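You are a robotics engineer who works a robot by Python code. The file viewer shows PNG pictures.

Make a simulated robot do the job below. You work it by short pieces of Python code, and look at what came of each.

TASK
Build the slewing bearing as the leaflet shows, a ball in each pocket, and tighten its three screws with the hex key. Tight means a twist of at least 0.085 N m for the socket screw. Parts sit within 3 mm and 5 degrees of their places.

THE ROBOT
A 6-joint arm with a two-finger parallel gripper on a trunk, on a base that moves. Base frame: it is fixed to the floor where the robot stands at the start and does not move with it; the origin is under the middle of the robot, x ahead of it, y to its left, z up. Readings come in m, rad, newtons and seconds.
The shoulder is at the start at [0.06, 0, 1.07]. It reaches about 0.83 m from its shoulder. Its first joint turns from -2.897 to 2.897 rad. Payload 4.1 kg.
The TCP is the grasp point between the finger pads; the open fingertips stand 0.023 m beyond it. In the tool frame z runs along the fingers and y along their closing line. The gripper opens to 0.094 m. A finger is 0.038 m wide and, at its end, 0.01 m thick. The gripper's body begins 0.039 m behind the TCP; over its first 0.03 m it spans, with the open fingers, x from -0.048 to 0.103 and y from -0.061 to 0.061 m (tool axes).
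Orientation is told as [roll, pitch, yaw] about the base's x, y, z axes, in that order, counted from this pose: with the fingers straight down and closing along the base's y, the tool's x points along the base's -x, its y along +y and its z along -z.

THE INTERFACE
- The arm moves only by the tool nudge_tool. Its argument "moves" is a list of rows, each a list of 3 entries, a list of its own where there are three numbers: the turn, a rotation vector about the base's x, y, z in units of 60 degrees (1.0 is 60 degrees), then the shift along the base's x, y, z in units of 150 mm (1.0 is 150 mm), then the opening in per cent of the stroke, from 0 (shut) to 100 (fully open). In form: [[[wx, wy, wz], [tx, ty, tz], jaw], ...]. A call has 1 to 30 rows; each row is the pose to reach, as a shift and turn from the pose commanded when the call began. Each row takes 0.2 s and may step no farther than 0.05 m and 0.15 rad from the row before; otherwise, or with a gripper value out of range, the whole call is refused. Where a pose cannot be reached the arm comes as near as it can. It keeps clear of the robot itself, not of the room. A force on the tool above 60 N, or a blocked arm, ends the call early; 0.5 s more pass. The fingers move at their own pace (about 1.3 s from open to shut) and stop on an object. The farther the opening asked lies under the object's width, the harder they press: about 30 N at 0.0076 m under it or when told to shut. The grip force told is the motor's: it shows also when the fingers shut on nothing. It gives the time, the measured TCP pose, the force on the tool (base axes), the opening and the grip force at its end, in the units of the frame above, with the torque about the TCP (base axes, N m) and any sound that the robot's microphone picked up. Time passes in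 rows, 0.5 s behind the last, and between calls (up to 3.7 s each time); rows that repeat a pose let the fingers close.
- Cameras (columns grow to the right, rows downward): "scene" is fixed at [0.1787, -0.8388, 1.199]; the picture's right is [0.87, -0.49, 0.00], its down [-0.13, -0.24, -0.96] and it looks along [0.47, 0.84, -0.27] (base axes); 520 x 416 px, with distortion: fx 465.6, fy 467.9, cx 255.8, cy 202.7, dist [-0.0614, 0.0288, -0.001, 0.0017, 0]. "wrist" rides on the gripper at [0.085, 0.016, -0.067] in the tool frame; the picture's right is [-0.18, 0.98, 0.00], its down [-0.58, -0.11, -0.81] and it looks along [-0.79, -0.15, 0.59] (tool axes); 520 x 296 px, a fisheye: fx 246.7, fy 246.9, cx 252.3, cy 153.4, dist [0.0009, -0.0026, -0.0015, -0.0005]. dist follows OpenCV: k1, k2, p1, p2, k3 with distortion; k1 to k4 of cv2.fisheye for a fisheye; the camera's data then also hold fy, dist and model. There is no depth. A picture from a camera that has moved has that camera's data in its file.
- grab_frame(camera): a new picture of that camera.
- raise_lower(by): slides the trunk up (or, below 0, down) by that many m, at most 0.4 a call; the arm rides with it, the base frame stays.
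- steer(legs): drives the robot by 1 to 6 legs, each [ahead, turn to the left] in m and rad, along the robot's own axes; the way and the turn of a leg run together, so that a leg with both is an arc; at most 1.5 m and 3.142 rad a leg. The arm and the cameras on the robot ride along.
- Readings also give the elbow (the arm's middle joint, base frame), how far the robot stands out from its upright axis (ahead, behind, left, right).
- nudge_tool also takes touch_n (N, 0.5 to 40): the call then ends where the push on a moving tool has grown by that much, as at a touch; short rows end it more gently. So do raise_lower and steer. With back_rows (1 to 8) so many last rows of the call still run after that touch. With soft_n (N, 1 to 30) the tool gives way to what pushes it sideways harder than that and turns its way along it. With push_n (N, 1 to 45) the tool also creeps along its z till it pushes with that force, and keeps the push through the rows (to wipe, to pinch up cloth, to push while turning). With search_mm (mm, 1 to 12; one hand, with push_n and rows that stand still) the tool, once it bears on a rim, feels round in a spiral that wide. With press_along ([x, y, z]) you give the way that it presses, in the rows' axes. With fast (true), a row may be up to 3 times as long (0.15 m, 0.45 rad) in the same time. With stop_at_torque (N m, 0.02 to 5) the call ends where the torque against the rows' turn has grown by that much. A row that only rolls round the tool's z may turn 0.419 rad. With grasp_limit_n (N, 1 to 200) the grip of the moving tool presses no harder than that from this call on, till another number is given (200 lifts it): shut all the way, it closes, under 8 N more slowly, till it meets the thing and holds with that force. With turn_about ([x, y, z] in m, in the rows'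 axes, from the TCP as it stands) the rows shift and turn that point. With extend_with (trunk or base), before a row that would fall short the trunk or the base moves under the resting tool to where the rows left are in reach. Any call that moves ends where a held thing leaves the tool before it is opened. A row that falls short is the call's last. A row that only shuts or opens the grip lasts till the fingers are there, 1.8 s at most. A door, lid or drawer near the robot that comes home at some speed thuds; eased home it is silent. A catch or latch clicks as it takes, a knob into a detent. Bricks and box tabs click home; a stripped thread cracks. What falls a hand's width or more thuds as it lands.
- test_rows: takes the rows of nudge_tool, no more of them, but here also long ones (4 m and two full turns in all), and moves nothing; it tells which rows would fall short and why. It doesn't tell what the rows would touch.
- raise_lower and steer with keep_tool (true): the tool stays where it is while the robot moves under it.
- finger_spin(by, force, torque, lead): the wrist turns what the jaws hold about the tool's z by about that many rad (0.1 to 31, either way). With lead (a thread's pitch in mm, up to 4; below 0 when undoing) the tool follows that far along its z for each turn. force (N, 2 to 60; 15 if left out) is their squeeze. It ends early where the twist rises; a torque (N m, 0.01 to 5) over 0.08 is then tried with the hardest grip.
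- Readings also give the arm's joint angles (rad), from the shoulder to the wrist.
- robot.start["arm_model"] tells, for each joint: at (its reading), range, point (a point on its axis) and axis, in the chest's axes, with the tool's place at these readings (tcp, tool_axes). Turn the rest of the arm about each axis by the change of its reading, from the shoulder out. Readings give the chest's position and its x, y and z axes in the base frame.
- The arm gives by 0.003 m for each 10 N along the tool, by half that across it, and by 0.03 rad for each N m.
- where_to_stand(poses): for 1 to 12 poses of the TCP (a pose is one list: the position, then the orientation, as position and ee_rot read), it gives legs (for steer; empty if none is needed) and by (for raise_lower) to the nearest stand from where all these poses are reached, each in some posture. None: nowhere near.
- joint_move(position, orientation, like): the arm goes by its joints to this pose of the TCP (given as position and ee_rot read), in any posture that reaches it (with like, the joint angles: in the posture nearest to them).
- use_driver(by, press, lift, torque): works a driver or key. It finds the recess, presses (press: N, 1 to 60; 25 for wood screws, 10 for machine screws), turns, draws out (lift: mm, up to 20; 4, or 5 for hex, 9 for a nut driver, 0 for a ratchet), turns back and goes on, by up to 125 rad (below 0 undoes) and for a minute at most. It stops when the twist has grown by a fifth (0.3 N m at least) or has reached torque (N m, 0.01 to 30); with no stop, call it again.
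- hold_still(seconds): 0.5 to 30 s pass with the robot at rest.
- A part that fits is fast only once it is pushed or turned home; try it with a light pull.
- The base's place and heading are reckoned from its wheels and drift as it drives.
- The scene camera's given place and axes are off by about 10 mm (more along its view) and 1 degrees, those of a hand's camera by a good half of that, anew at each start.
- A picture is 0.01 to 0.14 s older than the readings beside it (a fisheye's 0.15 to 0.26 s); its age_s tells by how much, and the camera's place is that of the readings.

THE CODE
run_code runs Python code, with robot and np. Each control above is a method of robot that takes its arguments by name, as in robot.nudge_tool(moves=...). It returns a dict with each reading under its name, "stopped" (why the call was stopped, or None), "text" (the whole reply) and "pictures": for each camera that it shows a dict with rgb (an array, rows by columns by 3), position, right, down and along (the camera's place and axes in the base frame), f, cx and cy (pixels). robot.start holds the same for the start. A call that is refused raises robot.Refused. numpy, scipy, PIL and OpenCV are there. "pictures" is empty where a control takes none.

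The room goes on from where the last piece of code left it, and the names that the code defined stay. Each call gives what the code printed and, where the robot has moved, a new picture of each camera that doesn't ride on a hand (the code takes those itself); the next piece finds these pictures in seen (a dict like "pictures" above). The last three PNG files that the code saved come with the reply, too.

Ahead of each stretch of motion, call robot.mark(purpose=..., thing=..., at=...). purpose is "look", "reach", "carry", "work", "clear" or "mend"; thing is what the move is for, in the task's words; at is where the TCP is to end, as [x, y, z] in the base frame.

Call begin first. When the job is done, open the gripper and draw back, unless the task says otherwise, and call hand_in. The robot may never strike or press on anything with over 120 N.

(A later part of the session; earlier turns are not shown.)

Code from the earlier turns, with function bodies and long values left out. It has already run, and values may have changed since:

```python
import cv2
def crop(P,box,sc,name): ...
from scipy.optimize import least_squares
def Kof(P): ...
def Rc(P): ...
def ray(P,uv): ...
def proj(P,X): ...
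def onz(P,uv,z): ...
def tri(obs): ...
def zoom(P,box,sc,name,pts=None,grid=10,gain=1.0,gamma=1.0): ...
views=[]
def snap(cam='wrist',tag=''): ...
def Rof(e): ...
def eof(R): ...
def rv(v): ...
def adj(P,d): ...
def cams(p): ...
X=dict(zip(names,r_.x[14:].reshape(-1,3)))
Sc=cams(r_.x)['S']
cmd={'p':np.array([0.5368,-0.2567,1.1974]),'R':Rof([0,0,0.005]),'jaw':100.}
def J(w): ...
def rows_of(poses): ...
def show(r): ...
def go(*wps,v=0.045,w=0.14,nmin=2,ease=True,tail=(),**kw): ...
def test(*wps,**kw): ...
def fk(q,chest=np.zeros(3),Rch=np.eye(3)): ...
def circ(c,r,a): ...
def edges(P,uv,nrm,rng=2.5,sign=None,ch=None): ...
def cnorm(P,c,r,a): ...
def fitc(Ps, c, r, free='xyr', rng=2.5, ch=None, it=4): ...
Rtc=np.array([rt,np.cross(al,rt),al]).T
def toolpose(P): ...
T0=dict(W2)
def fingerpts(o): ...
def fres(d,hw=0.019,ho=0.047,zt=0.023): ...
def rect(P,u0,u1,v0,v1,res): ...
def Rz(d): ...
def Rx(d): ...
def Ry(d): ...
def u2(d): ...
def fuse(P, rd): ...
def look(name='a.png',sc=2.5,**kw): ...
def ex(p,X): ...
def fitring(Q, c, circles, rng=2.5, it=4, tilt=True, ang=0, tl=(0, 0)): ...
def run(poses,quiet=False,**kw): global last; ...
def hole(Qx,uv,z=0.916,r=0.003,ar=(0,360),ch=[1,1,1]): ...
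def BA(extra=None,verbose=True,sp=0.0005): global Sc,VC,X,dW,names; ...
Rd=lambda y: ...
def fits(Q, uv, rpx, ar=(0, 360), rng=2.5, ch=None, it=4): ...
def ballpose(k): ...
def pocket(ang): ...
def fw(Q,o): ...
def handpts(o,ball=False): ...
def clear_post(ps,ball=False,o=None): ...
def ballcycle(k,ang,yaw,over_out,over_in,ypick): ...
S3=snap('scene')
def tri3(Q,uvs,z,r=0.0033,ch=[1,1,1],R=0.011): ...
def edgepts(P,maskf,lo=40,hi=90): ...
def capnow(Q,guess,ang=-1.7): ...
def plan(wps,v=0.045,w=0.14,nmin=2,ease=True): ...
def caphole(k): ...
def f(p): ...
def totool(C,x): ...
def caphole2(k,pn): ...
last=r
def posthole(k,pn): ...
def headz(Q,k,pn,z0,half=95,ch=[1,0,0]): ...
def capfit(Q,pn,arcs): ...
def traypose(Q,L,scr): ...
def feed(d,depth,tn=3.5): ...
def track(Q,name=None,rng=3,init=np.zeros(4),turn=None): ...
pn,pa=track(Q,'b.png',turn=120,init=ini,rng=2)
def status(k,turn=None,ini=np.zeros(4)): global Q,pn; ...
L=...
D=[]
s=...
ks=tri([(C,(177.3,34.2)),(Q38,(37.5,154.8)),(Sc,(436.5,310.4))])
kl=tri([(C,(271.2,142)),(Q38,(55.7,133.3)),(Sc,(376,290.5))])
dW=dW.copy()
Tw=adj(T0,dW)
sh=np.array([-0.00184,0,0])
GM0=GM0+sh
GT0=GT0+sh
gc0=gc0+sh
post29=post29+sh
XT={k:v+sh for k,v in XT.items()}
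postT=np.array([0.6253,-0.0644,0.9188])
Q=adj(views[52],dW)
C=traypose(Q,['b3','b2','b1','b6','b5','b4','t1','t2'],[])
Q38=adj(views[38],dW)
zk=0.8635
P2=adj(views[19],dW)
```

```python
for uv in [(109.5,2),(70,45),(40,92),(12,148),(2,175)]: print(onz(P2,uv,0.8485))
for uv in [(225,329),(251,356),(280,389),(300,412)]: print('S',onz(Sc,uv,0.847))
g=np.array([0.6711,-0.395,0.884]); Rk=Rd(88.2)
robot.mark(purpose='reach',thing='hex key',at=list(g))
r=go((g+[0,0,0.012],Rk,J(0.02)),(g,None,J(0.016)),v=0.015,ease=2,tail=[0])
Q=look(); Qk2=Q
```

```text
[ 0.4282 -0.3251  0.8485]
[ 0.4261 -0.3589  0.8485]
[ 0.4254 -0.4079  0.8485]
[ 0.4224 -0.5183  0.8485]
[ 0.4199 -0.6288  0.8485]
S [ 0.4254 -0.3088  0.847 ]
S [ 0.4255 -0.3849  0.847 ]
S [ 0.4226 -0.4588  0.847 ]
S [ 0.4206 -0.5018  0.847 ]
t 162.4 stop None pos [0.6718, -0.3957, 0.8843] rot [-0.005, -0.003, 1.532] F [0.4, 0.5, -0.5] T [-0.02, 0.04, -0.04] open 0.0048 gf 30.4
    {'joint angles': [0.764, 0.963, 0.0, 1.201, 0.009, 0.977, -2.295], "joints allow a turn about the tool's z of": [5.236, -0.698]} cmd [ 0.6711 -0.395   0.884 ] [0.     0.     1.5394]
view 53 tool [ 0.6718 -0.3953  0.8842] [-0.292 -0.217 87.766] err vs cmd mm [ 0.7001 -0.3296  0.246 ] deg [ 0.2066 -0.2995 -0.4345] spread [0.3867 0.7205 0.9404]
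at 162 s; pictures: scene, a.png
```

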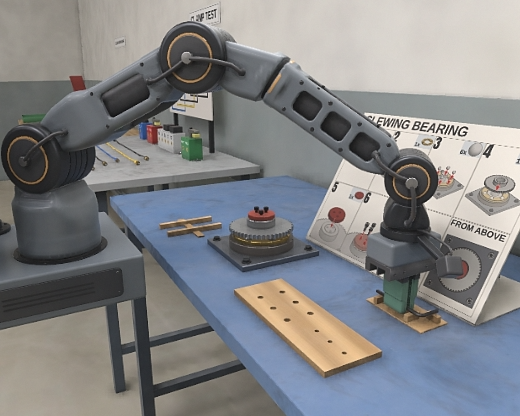

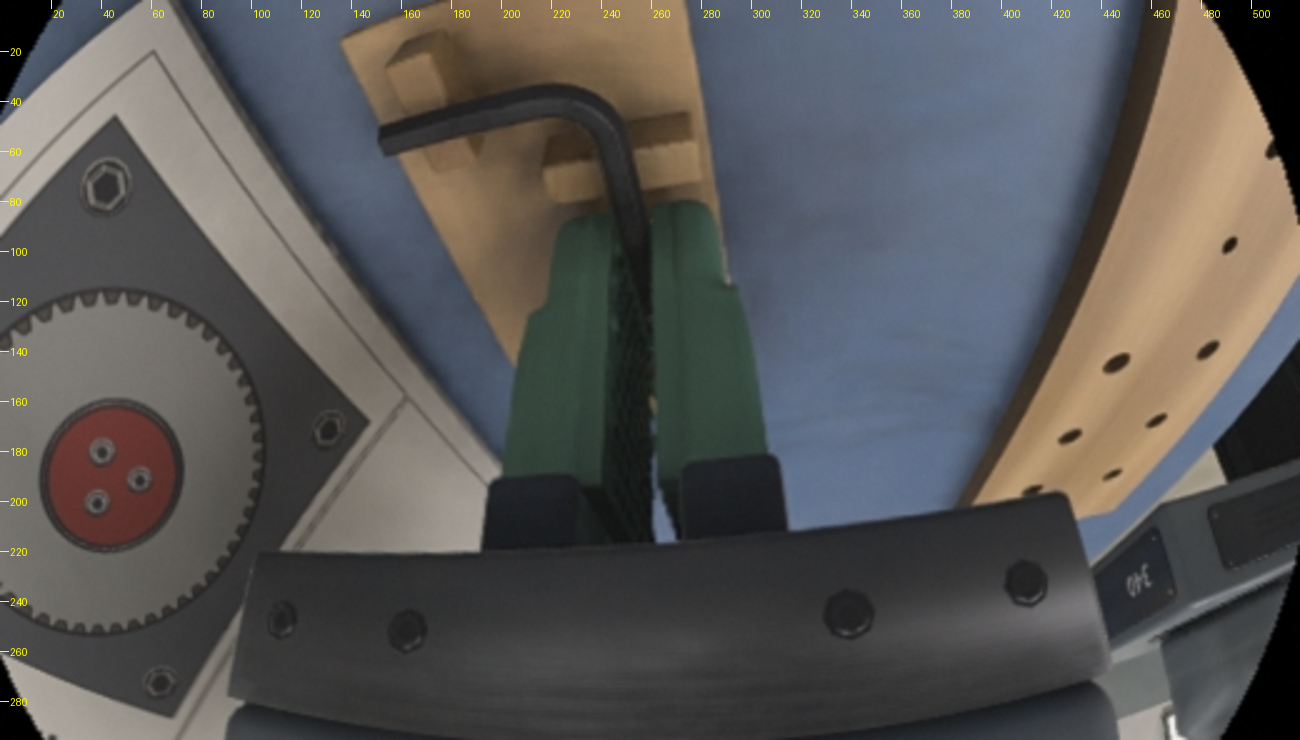

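```python
zk=0.8637
kp={nme:Q['R'].T@(onz(Q,uv,zk)-Q['p']) for nme,uv in dict(short=(151.5,56),s2=(210,40.5),l1=(246,66)).items()}; print(kp)
g=cmd['p'].copy(); Re=Rd(-1.5); t=np.array([0.445,-0.525,0.8485+0.024+0.008])
wps=[(g+[0,0,0.02],),(g+[-0.09,-0.06,0.04],Rd(55)),(t+[0.012,0.004,0.022],Rd(2)),(t,Re)]
test(*wps)
robot.mark(purpose='carry',thing='hex key',at=list(t-[0,0,0.008]))
r=go(*wps)
Q=look()
```

```text
{'short': array([ 0.0442, -0.0348,  0.0206]), 's2': array([ 0.0442, -0.0104,  0.0204]), 'l1': array([ 0.0304, -0.0002,  0.0204])}
every row is in reach
t 165.6 stop None pos [0.4444, -0.5251, 0.8807] rot [-0.004, -0.003, -0.028] F [-1.0, 0.1, -0.6] T [0.04, 0.0, 0.02] open 0.0048 gf 29.5
    {'joint angles': [1.225, 0.913, 0.0, 1.309, 0.002, 0.916, -1.194], "joints allow a turn about the tool's z of": [4.189, -1.745]} cmd [ 0.445  -0.525   0.8805] [ 0.      0.     -0.0262]
view 54 tool [ 0.4446 -0.5251  0.8805] [-0.1991 -0.1463 -1.5421] err vs cmd mm [-0.3739 -0.0758 -0.0097] deg [-0.2029 -0.141  -0.0423] spread [0.5894 0.0683 1.5079]
at 166 s; pictures: scene, a.png
```

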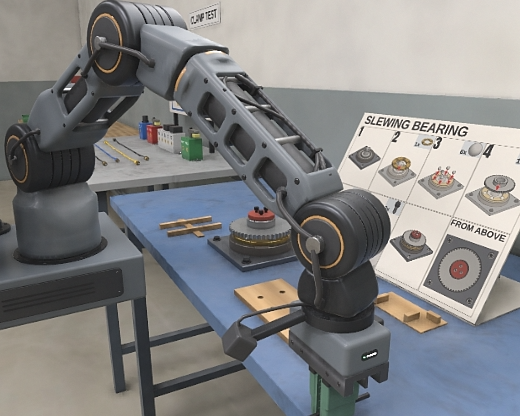

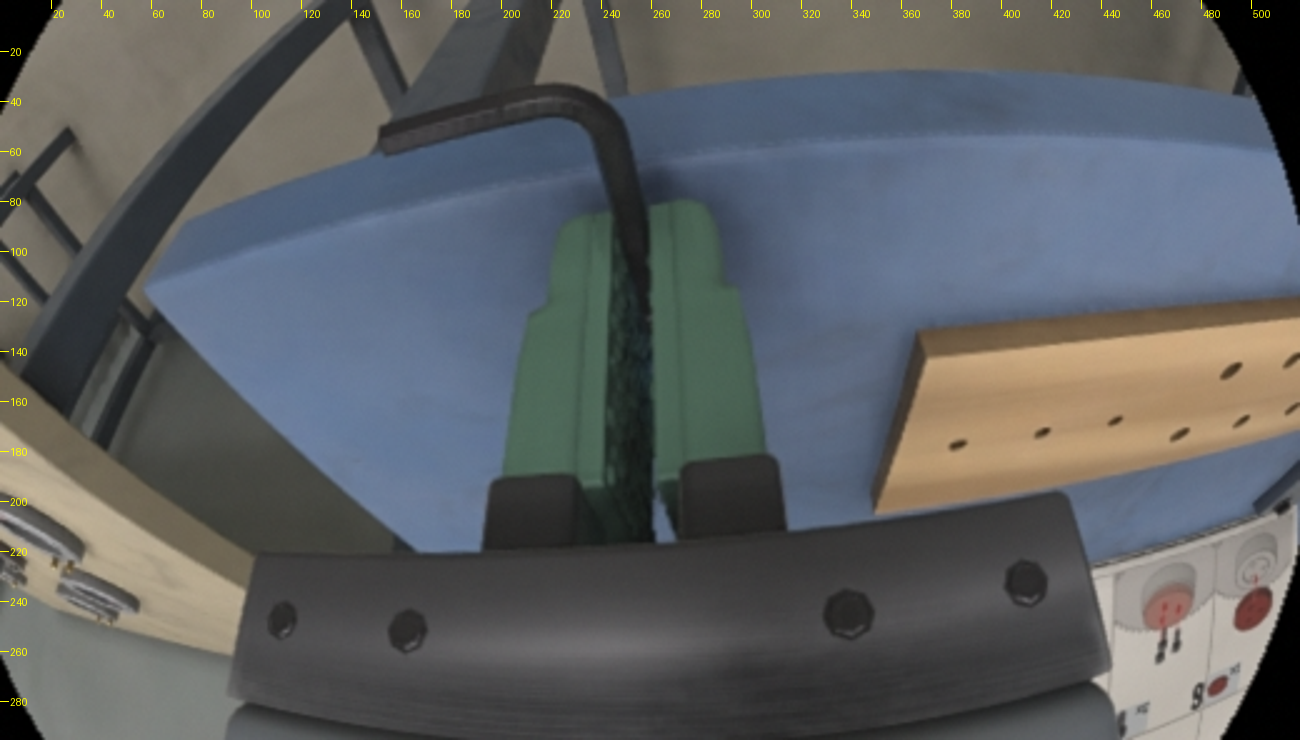

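```python
ZT=0.8487
Ee=onz(Q,[(120,90.5),(180,76.5),(300,57.5),(350,54),(420,54)],ZT); print(Ee)
uv=proj(Q,np.c_[np.full(40,0.4228)+0.025*(np.linspace(-0.6,-0.42,40)+0.52),np.linspace(-0.6,-0.42,40),np.full(40,ZT)])
zoom(Q,(140,20,330,110),7,'b.png',pts=uv,gamma=0.8)
print(onz(Q,(370,142),0.857),X['tray_fr'])
```

```text
[[ 0.417  -0.5926  0.8487]
 [ 0.4192 -0.5575  0.8487]
 [ 0.4216 -0.5029  0.8487]
 [ 0.4227 -0.4805  0.8487]
 [ 0.4248 -0.4438  0.8487]]
[ 0.4774 -0.4669  0.857 ] [ 0.4804 -0.4667  0.8542]
at 166 s; pictures: b.png
```

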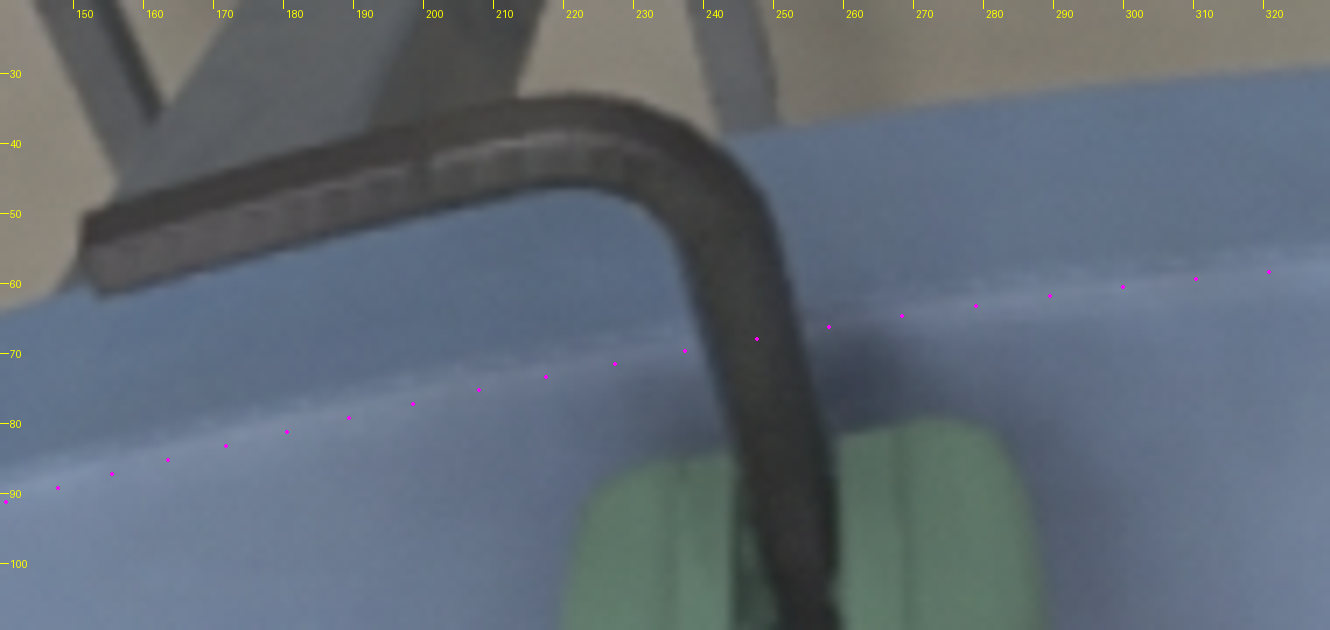

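```python
c=cmd['p'].copy()
r=run([(c+[-0.0018,0,-z],Re,0) for z in (0.002,0.0045,0.0065,0.008,0.0095,0.011)],touch_n=3)
print(r['stopped'])
c=cmd['p'].copy()
robot.mark(purpose='work',thing='hex key',at=list(c+[0,0,0.001]))
r=run([(c+[0,0,0.0006],Re,J(0.010)),(c+[0,-0.002,0.001],Re,J(0.024)),(c+[0,-0.002,0.001],Re,J(0.026))])
```

```text
t 167.2 stop stopped in row 5: the force on the tool changed by as much as was asked; the commanded pose now lies on the row's line, as far along as the tool got pos [0.4429, -0.5258, 0.8727] rot [-0.003, -0.004, -0.026] F [0.2, 0.4, 0.4] T [0.0, 0.04, 0.01] open 0.0048 gf 29.5
    {'joint angles': [1.227, 0.923, 0.0, 1.312, 0.002, 0.902, -1.199], "joints allow a turn about the tool's z of": [4.189, -1.745], 'stopped in row 5': "the force on the tool changed by as much as was asked; the commanded pose now lies on the row's line, as far along as the tool got"} cmd [ 0.4432 -0.525   0.8737] [ 0.      0.     -0.0262]
stopped in row 5: the force on the tool changed by as much as was asked; the commanded pose now lies on the row's line, as far along as the tool got
t 168.3 stop None pos [0.4434, -0.5278, 0.8722] rot [-0.003, -0.004, -0.026] F [-0.1, -1.1, 1.0] T [-0.01, 0.01, -0.01] open 0.0262 gf 0.1
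    {'joint angles': [1.229, 0.93, 0.0, 1.299, 0.002, 0.908, -1.201], "joints allow a turn about the tool's z of": [4.189, -1.745]} cmd [ 0.4432 -0.527   0.8747] [ 0.      0.     -0.0262]
at 168 s; pictures: scene
```

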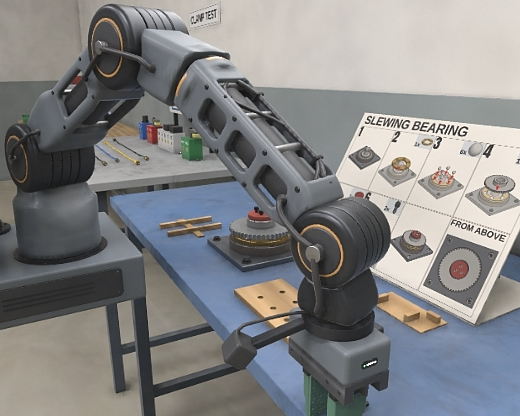

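```python
Q=look()
zoom(Q,(190,10,330,160),7,'b.png',gamma=0.6)
```

```text
view 55 tool [ 0.4434 -0.5275  0.8729] [-0.182  -0.1756 -1.3961] err vs cmd mm [ 0.2498 -0.4716 -1.8358] deg [-0.1864 -0.1709  0.1036] spread [0.1582 0.5138 2.791 ]
at 170 s; pictures: a.png, b.png
```

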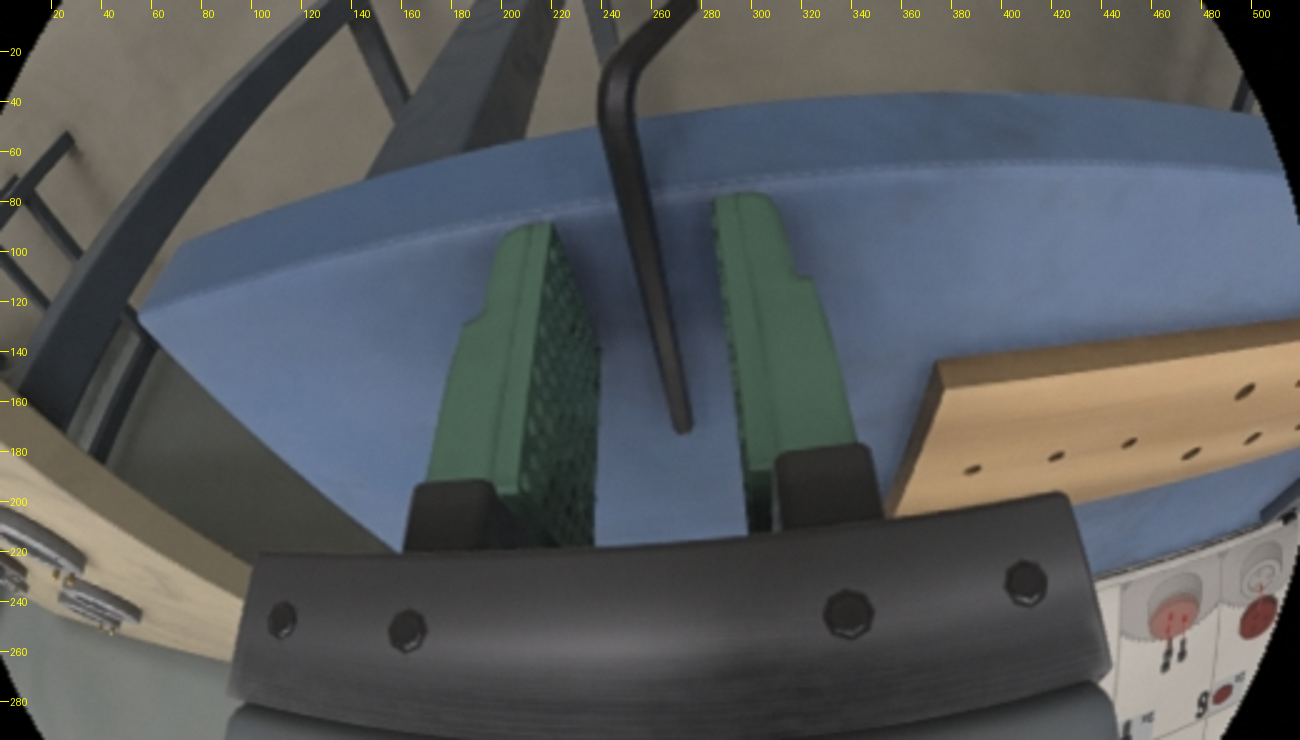

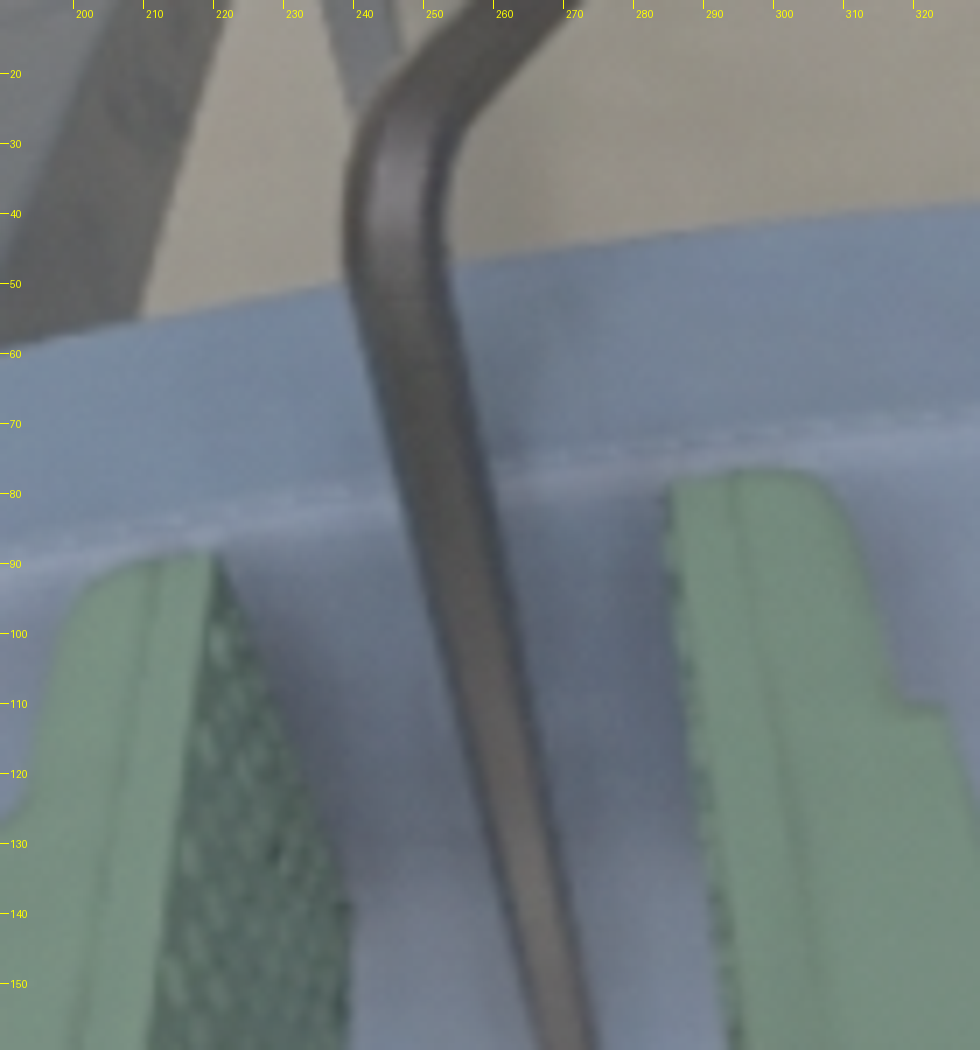

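```python
G=robot.grab_frame(camera='wrist')['pictures']['wrist']; print('change',np.abs(cv2.GaussianBlur(G['rgb'],(5,5),0).astype(int)-cv2.GaussianBlur(Q['rgb'],(5,5),0))[0:170,230:290].max())
La=onz(Q,[(247.3,55),(254,84),(262.5,124),(272.6,170.5)],ZT+0.0025); print(La)
c=cmd['p'].copy(); t=np.array([0.3987,La[0,1]+0.0006,0.876])
robot.mark(purpose='reach',thing='hex key',at=[0.3987,t[1],0.858])
r=go((c+[-0.006,0,0.003],Re,J(0.028)),(t,Re,J(0.034)),v=0.02)
Q=look()
zoom(Q,(200,50,330,200),7,'b.png',gamma=0.6)
```

```text
change 70
[[ 0.4091 -0.5256  0.8512]
 [ 0.4233 -0.5261  0.8512]
 [ 0.4479 -0.5273  0.8512]
 [ 0.4903 -0.529   0.8512]]
t 171.2 stop None pos [0.3986, -0.526, 0.8757] rot [-0.004, -0.004, -0.032] F [-0.7, -0.9, 0.2] T [-0.02, 0.02, 0.0] open 0.0335 gf 0.1
    {'joint angles': [1.307, 0.878, 0.0, 1.391, 0.002, 0.867, -1.271], "joints allow a turn about the tool's z of": [4.189, -1.745]} cmd [ 0.3987 -0.525   0.876 ] [ 0.      0.     -0.0262]
view 56 tool [ 0.3978 -0.5258  0.8757] [-0.2085 -0.2216 -1.851 ] err vs cmd mm [-0.93   -0.845  -0.2739] deg [-0.2149 -0.2155 -0.3514] spread [1.4722 0.6119 2.8457]
at 171 s; pictures: scene, a.png, b.png
```

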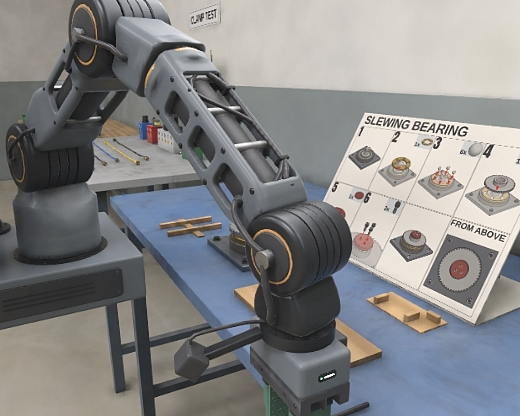

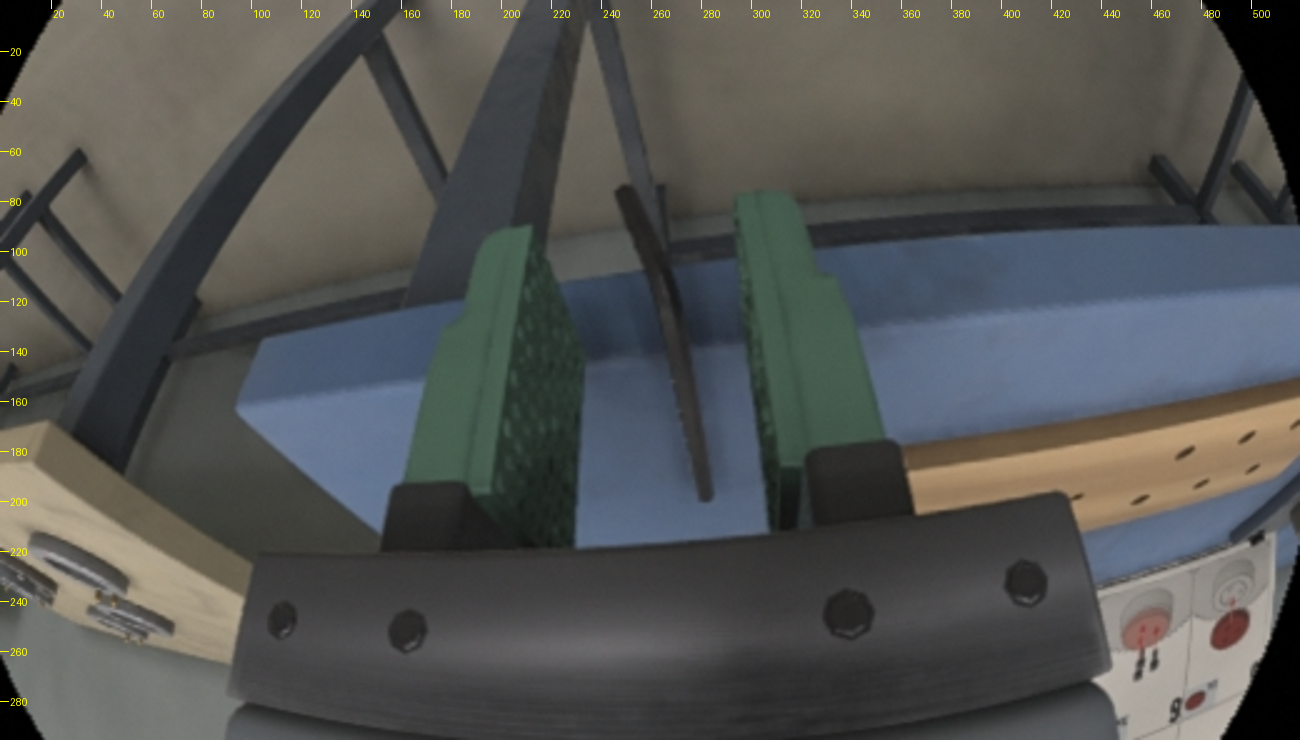

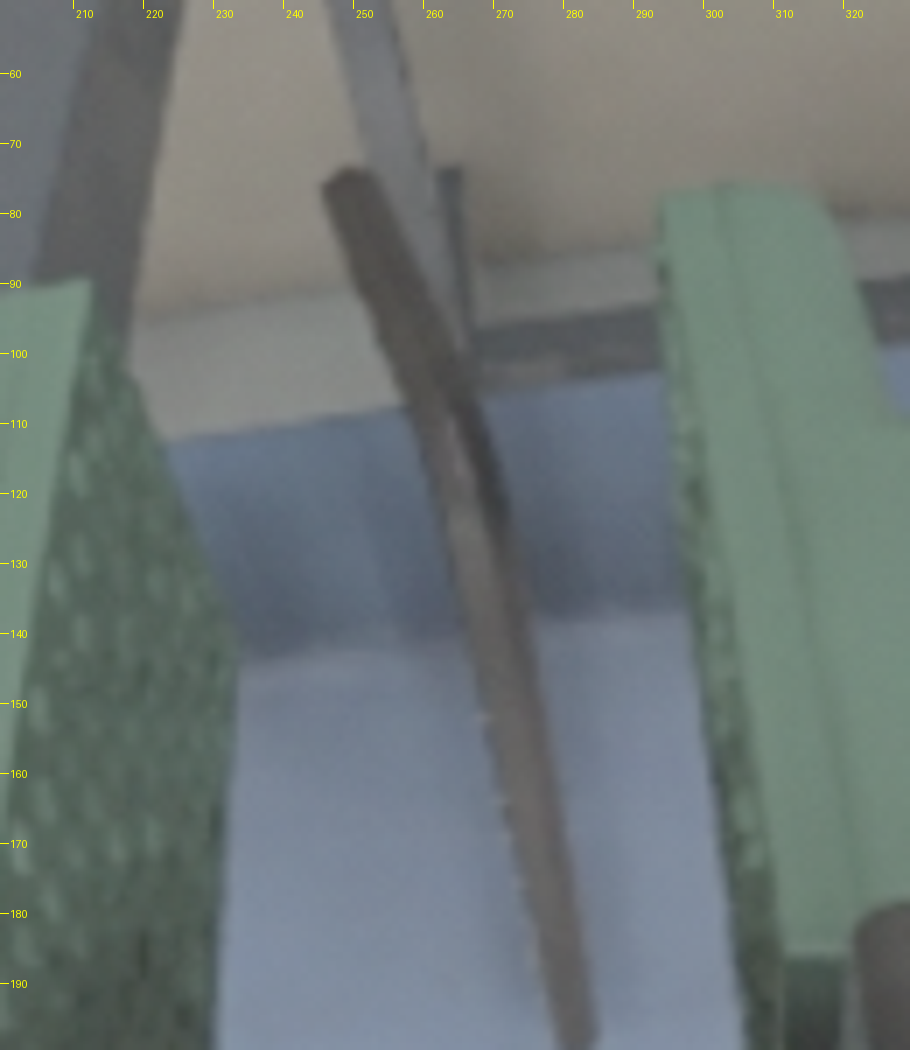

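```python
Q56=Q
G=adj(robot.grab_frame(camera='wrist')['pictures']['wrist'],dW)
zoom(G,(220,60,320,210),7,'b.png',gamma=0.6)
La=onz(Q,[(269.3,135),(275,165),(281.9,198.3)],ZT+0.0027); print(La, 'tool',(La-Q['p'])@Q['R'])
for x in(0.396,0.398,0.400):
    print(x,proj(Q,[x-0.0027,-0.529,ZT+0.0027-0.0335]))
print('edge',onz(Q,[(240,143),(290,137.3)],ZT))
```

```text
[[ 0.4141 -0.5244  0.8514]
 [ 0.4429 -0.5259  0.8514]
 [ 0.4909 -0.5277  0.8514]] tool [[-0.0162  0.002   0.0244]
 [-0.045   0.0015  0.0245]
 [-0.093   0.0012  0.0247]]
0.396 [252.1622  67.9952]
0.398 [252.9632  70.7913]
0.4 [253.7498  73.545 ]
edge [[ 0.4205 -0.5422  0.8487]
 [ 0.4216 -0.514   0.8487]]
at 171 s; pictures: b.png
```

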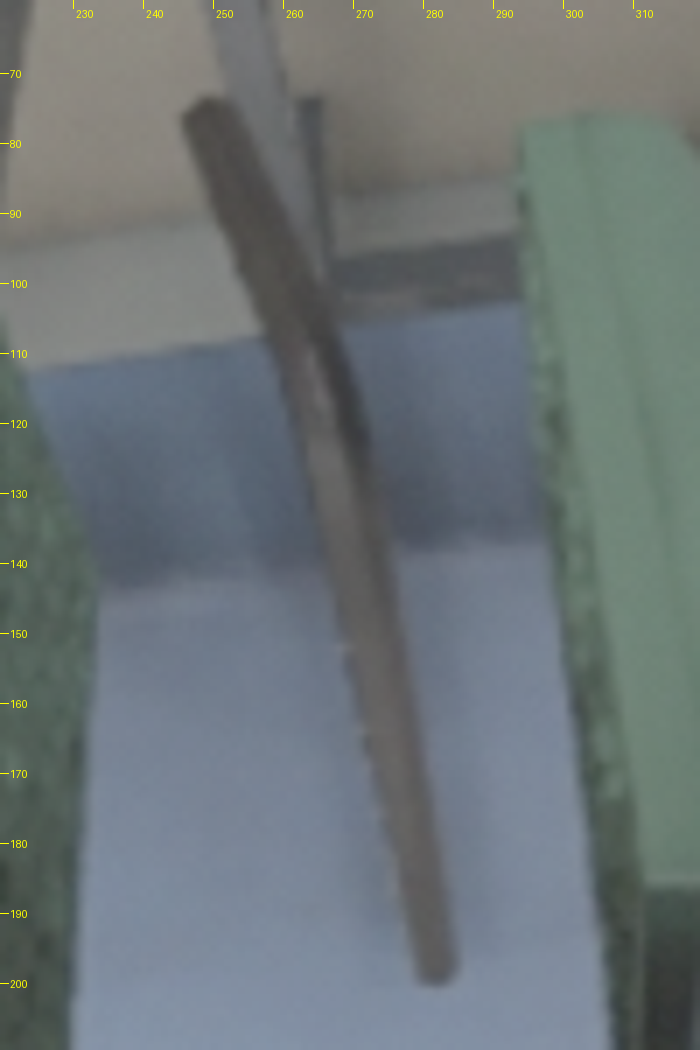

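```python
t=np.array([0.3996,-0.524,0.8586]); Re2=Rd(-2.0)
r=go((t+[0,0,0.010],Re2),(t,),v=0.005,ease=False,touch_n=5)
assert r['stopped'] is None
r=run([(t,Re2,0)])
Q=look()
zoom(Q,(215,50,315,200),7,'b.png',gamma=0.6)
```

```text
t 172.5 stop None pos [0.3983, -0.5252, 0.8582] rot [-0.004, -0.002, -0.032] F [-0.2, -0.2, 0.2] T [0.02, 0.01, 0.0] open 0.0335 gf 0.0
    {'joint angles': [1.304, 0.913, 0.0, 1.384, 0.002, 0.84, -1.265], "joints allow a turn about the tool's z of": [4.189, -1.745]} cmd [ 0.3996 -0.524   0.8586] [ 0.      0.     -0.0349]
t 173.7 stop None pos [0.3983, -0.525, 0.8581] rot [-0.006, -0.001, -0.039] F [0.6, 0.1, -0.2] T [0.01, 0.0, 0.01] open 0.0046 gf 29.7
    {'mean force': [-0.09, 0.11, 0.01], 'joint angles': [1.304, 0.913, 0.0, 1.384, 0.002, 0.84, -1.262], "joints allow a turn about the tool's z of": [4.189, -1.745]} cmd [ 0.3996 -0.524   0.8586] [ 0.      0.     -0.0349]
view 57 tool [ 0.3985 -0.5252  0.8582] [-0.2572 -0.0889 -2.1777] err vs cmd mm [-1.1284 -1.1872 -0.3639] deg [-0.2603 -0.0795 -0.1779] spread [1.2954 0.3023 3.3275]
at 174 s; pictures: scene, a.png, b.png
```

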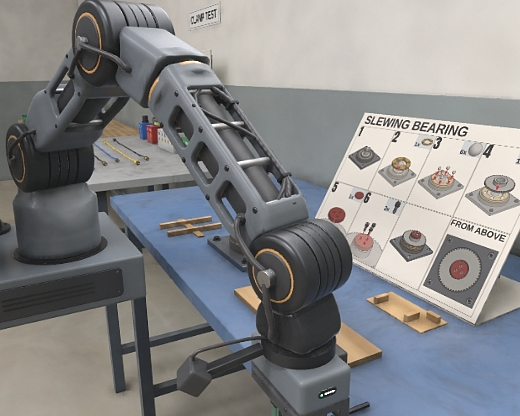

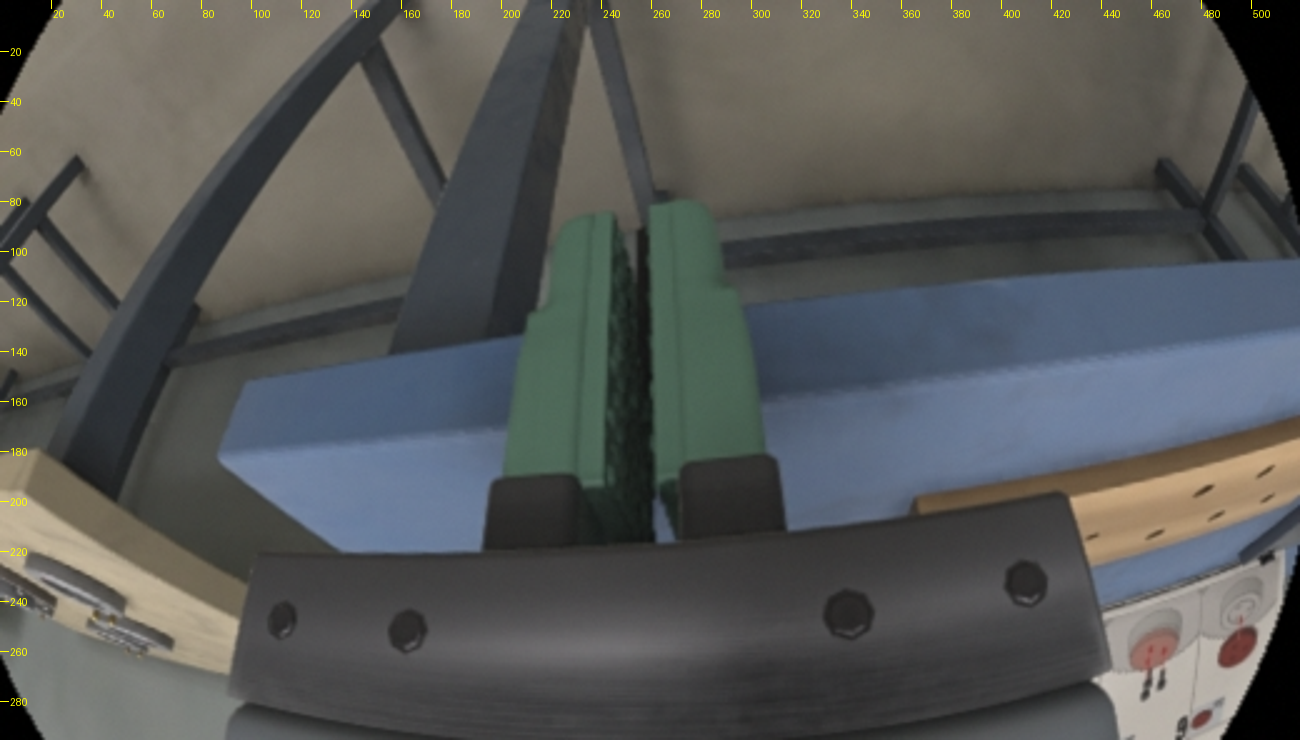

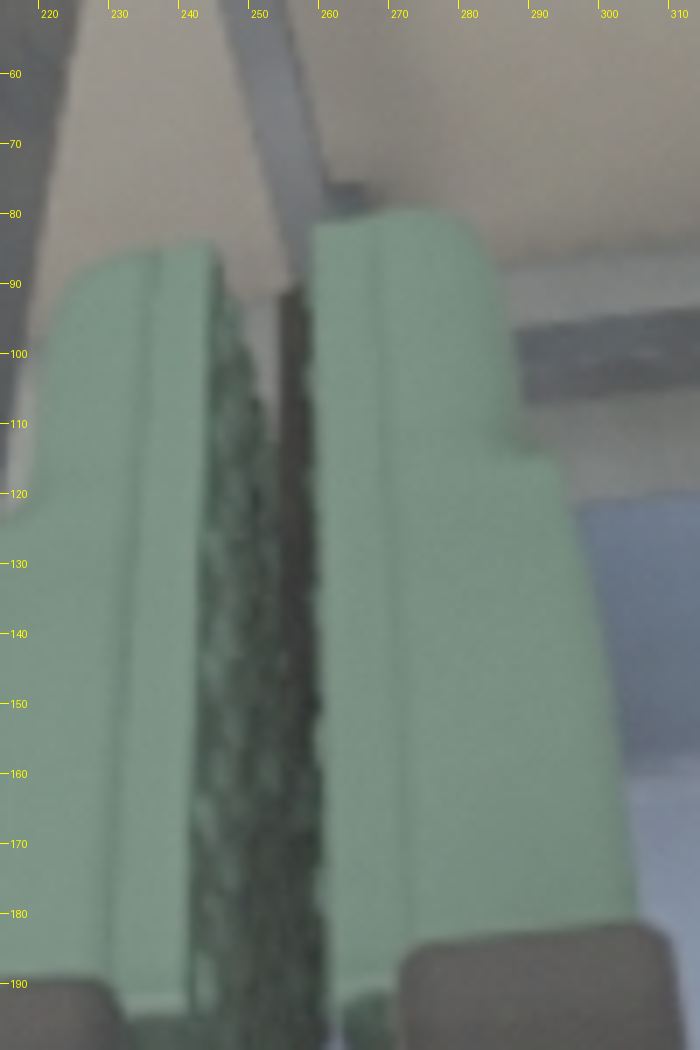

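```python
for L_ in(0.0325,0.0335,0.0345):
    z=0.0068+L_; xs=np.linspace(-0.004,0.004,81); v_=proj(Tw,np.c_[xs+0.0028,np.zeros(81),np.full(81,z)])[:,1]; print(L_,np.interp(90.6,v_[::-1],xs[::-1]))
kt=np.array([-0.001,0,0.0402])
hA=posthole('A',postT)+[0,0,0.019]
t=hA+[0,0,0.007]-Rd(0)@kt; print(t)
c=cmd['p'].copy()
wps=[(c+[-0.001,0,0.035],),(c+[0.03,0.05,0.095],Rd(0)),(t+[-0.05,-0.10,0.022],),(t+[0,-0.004,0.012],),(t,)]
test(*wps)
robot.mark(purpose='carry',thing='hex key',at=list(t))
r=go(*wps)
Q=look()
S2=snap('scene'); zoom(S2,(235,165,325,235),13,'c.png',gamma=0.8,pts=proj(Sc,Q['p']+np.array([kt,[-0.001,0,0.028],[-0.094,0,0.0068],[-0.05,0,0.0068]])@Q['R'].T-[0,0,0.0015]))
```

```text
0.0325 -0.0005589032069099463
0.0335 -0.0013805065229844816
0.0345 -0.0022020786408470396
[ 0.6353 -0.0647  0.985 ]
every row is in reach
t 177.6 stop None pos [0.6335, -0.066, 0.9843] rot [-0.001, -0.002, -0.005] F [0.5, -0.2, -0.8] T [0.01, 0.0, -0.02] open 0.0046 gf 29.6
    {'joint angles': [0.18, 0.26, 0.0, 2.056, -0.002, 0.824, -0.168], "joints allow a turn about the tool's z of": [3.142, -2.793]} cmd [ 0.6353 -0.0647  0.985 ] [0. 0. 0.]
view 58 tool [ 0.6337 -0.0668  0.9842] [-0.1058 -0.118  -0.2848] err vs cmd mm [-1.6284 -2.0983 -0.8257] deg [-0.1061 -0.1177 -0.2849] spread [0.6562 1.249  1.8452]
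at 178 s; pictures: scene, a.png, c.png
```

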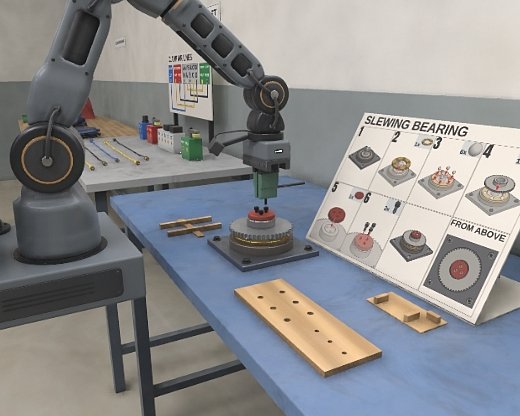

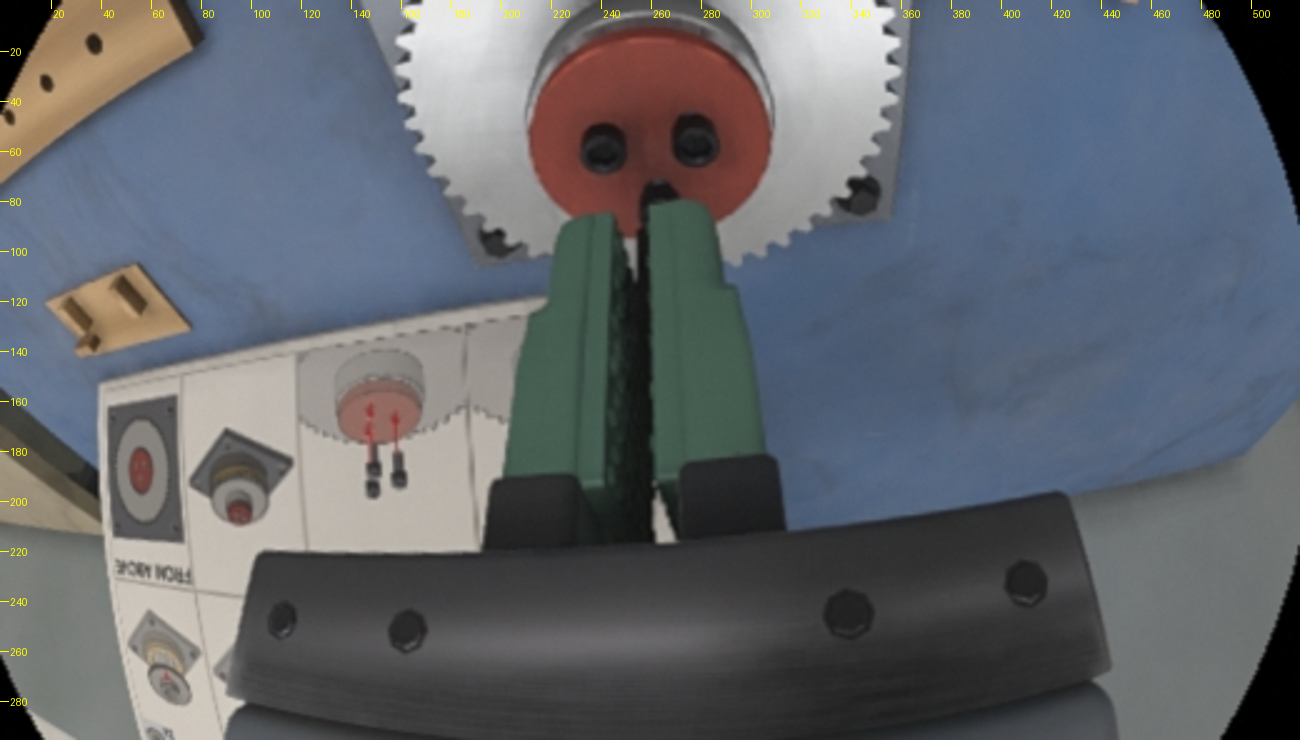

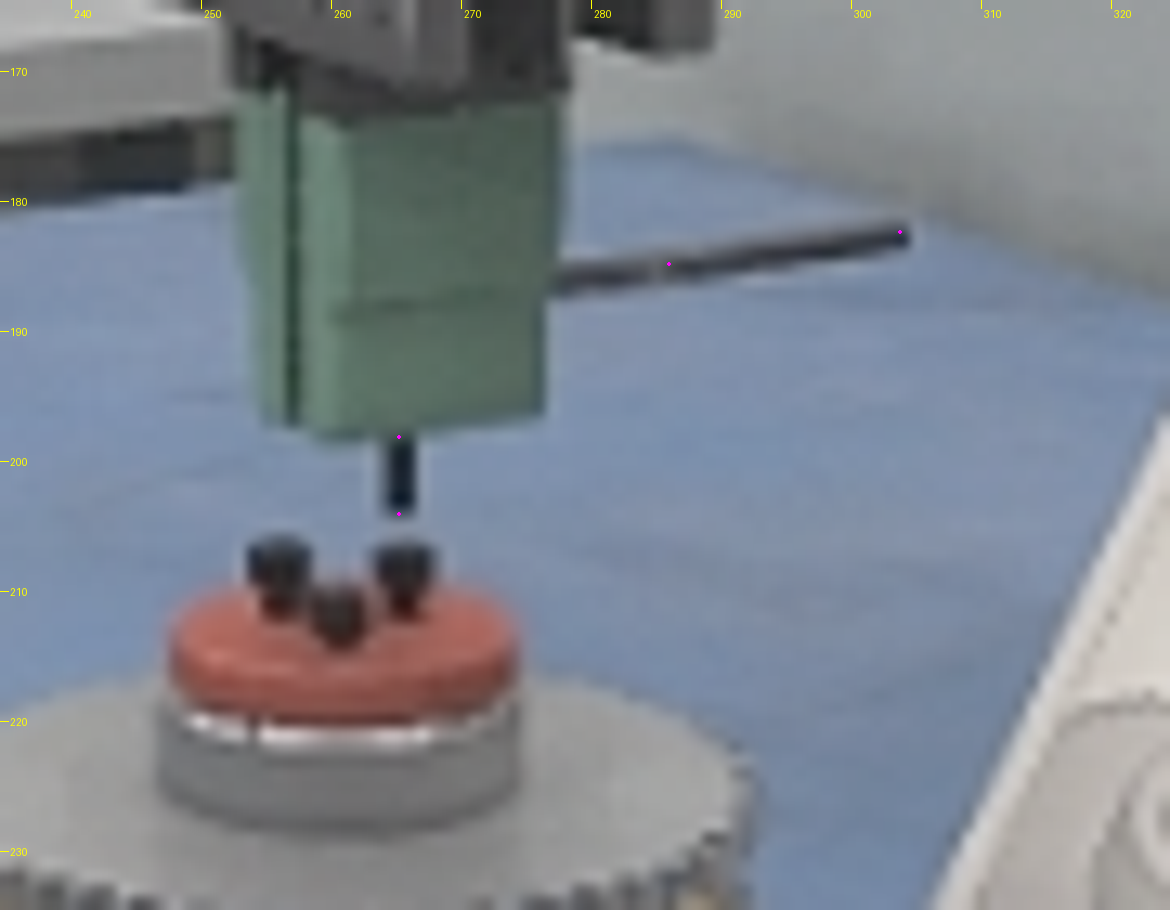

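```python
def aim(k,hz,turn=None,ini=np.zeros(4),name=None):
    global pn
    pn,pa=track(Q,name,turn=turn,init=ini)
    tip=Q['p']+Q['R']@kt; hh=posthole(k,pn)+[0,0,0.008+hz]; print('head - tip mm',1000*(hh-tip)); return hh-tip
dd=aim('A',0.011,turn=22.5); aim('A',0.011,turn=0)
c=cmd['p'].copy(); d=np.array([dd[0]*0.85,dd[1]*0.7,dd[2]+0.0055]); print(d)
assert np.linalg.norm(d)<0.005
r=run([(c+d*u,Rd(0),0) for u in (0.8,0.98,1.0)])
Q=look(None); dd=aim('A',0.011,turn=22.5)
```

```text
track 22.5 [-0.7949 -0.0041 -0.8407] -0.047497605733754174 res 0.09163597332149213 194
head - tip mm [ 0.6111  2.1738 -6.5172]
track 0 [-0.7387 -0.0636 -0.9065] 0.022434738510684032 res 0.09019473113436674 176
head - tip mm [ 0.6673  2.1143 -6.583 ]
[ 0.0005  0.0015 -0.001 ]
t 178.6 stop None pos [0.6358, -0.065, 0.9824] rot [-0.001, -0.003, -0.005] F [0.3, -0.7, 0.0] T [-0.02, 0.0, -0.03] open 0.0046 gf 29.8
    {'joint angles': [0.173, 0.262, 0.0, 2.056, -0.002, 0.822, -0.161], "joints allow a turn about the tool's z of": [3.142, -2.793]} cmd [ 0.6358 -0.0632  0.984 ] [0. 0. 0.]
view 59 tool [ 0.6356 -0.0648  0.9832] [-0.0573 -0.1214 -0.285 ] err vs cmd mm [-0.1859 -1.5833 -0.7476] deg [-0.0576 -0.1213 -0.2851] spread [1.6614 0.5042 1.8217]
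track 22.5 [ 0.9301 -0.6572 -0.557 ] 0.06708014928770198 res 0.11067211194728502 194
head - tip mm [ 0.3717 -0.55   -5.2944]
at 179 s; pictures: scene
```

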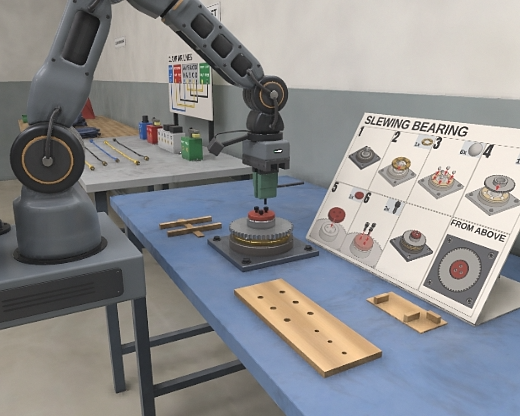

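```python
robot.mark(purpose='work',thing='screw',at=list(cmd['p']-[0,0,0.010]))
def drive(**kw):
    global last,Q
    r=robot.use_driver(**kw); last=r; print(r['text'])
    cmd.update(p=np.array(r['position']),R=Rof(r['ee_rot']),jaw=0)
    Q=look()
    S2=snap('scene'); zoom(S2,(220,165,310,235),13,'c.png',gamma=0.8,pts=proj(Sc,Q['p']+np.array([kt,[-0.094,0,0.0068]])@Q['R'].T-[0,0,0.0015]))
    return r
r=drive(by=13,press=10,lift=5,torque=0.2)
```

```text
time_s: 231.6
position: [0.6369, -0.0633, 0.9722]
ee_rot: [0.006, -0.002, -2.438]
wrist_force: [-0.5, -2.7, -0.5]
ft_torque: [-0.07, 0.02, 0.0]
opening: 0.0046
gripper_force: 30.3
joint angles: [0.171, 0.286, 0.0, 2.061, -0.009, 0.792, 2.279]
elbow: [0.3756, -0.0218, 1.3586]
trunk travel left (down, up): [-0.5, 0.09]
robot x, y, heading: [0.1924, 0.0004, 0.007]
stands out: [0.549, 0.255, 0.271, 0.268]
chest position: [0.1924, 0.0001, 1.0714]
chest axes: [[1.0, 0.0049, 0.0001], [-0.0049, 1.0, 0.0001], [-0.0001, -0.0001, 1.0]]
turned: 12.968
view 60 tool [ 0.6362 -0.0646  0.9727] [   0.375    -0.1099 -139.6965] err vs cmd mm [-0.7296 -1.2859  0.4762] deg [-0.0208 -0.0238 -0.0093] spread [1.1541 2.1249 1.3993]
at 232 s; pictures: scene, a.png, c.png
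```

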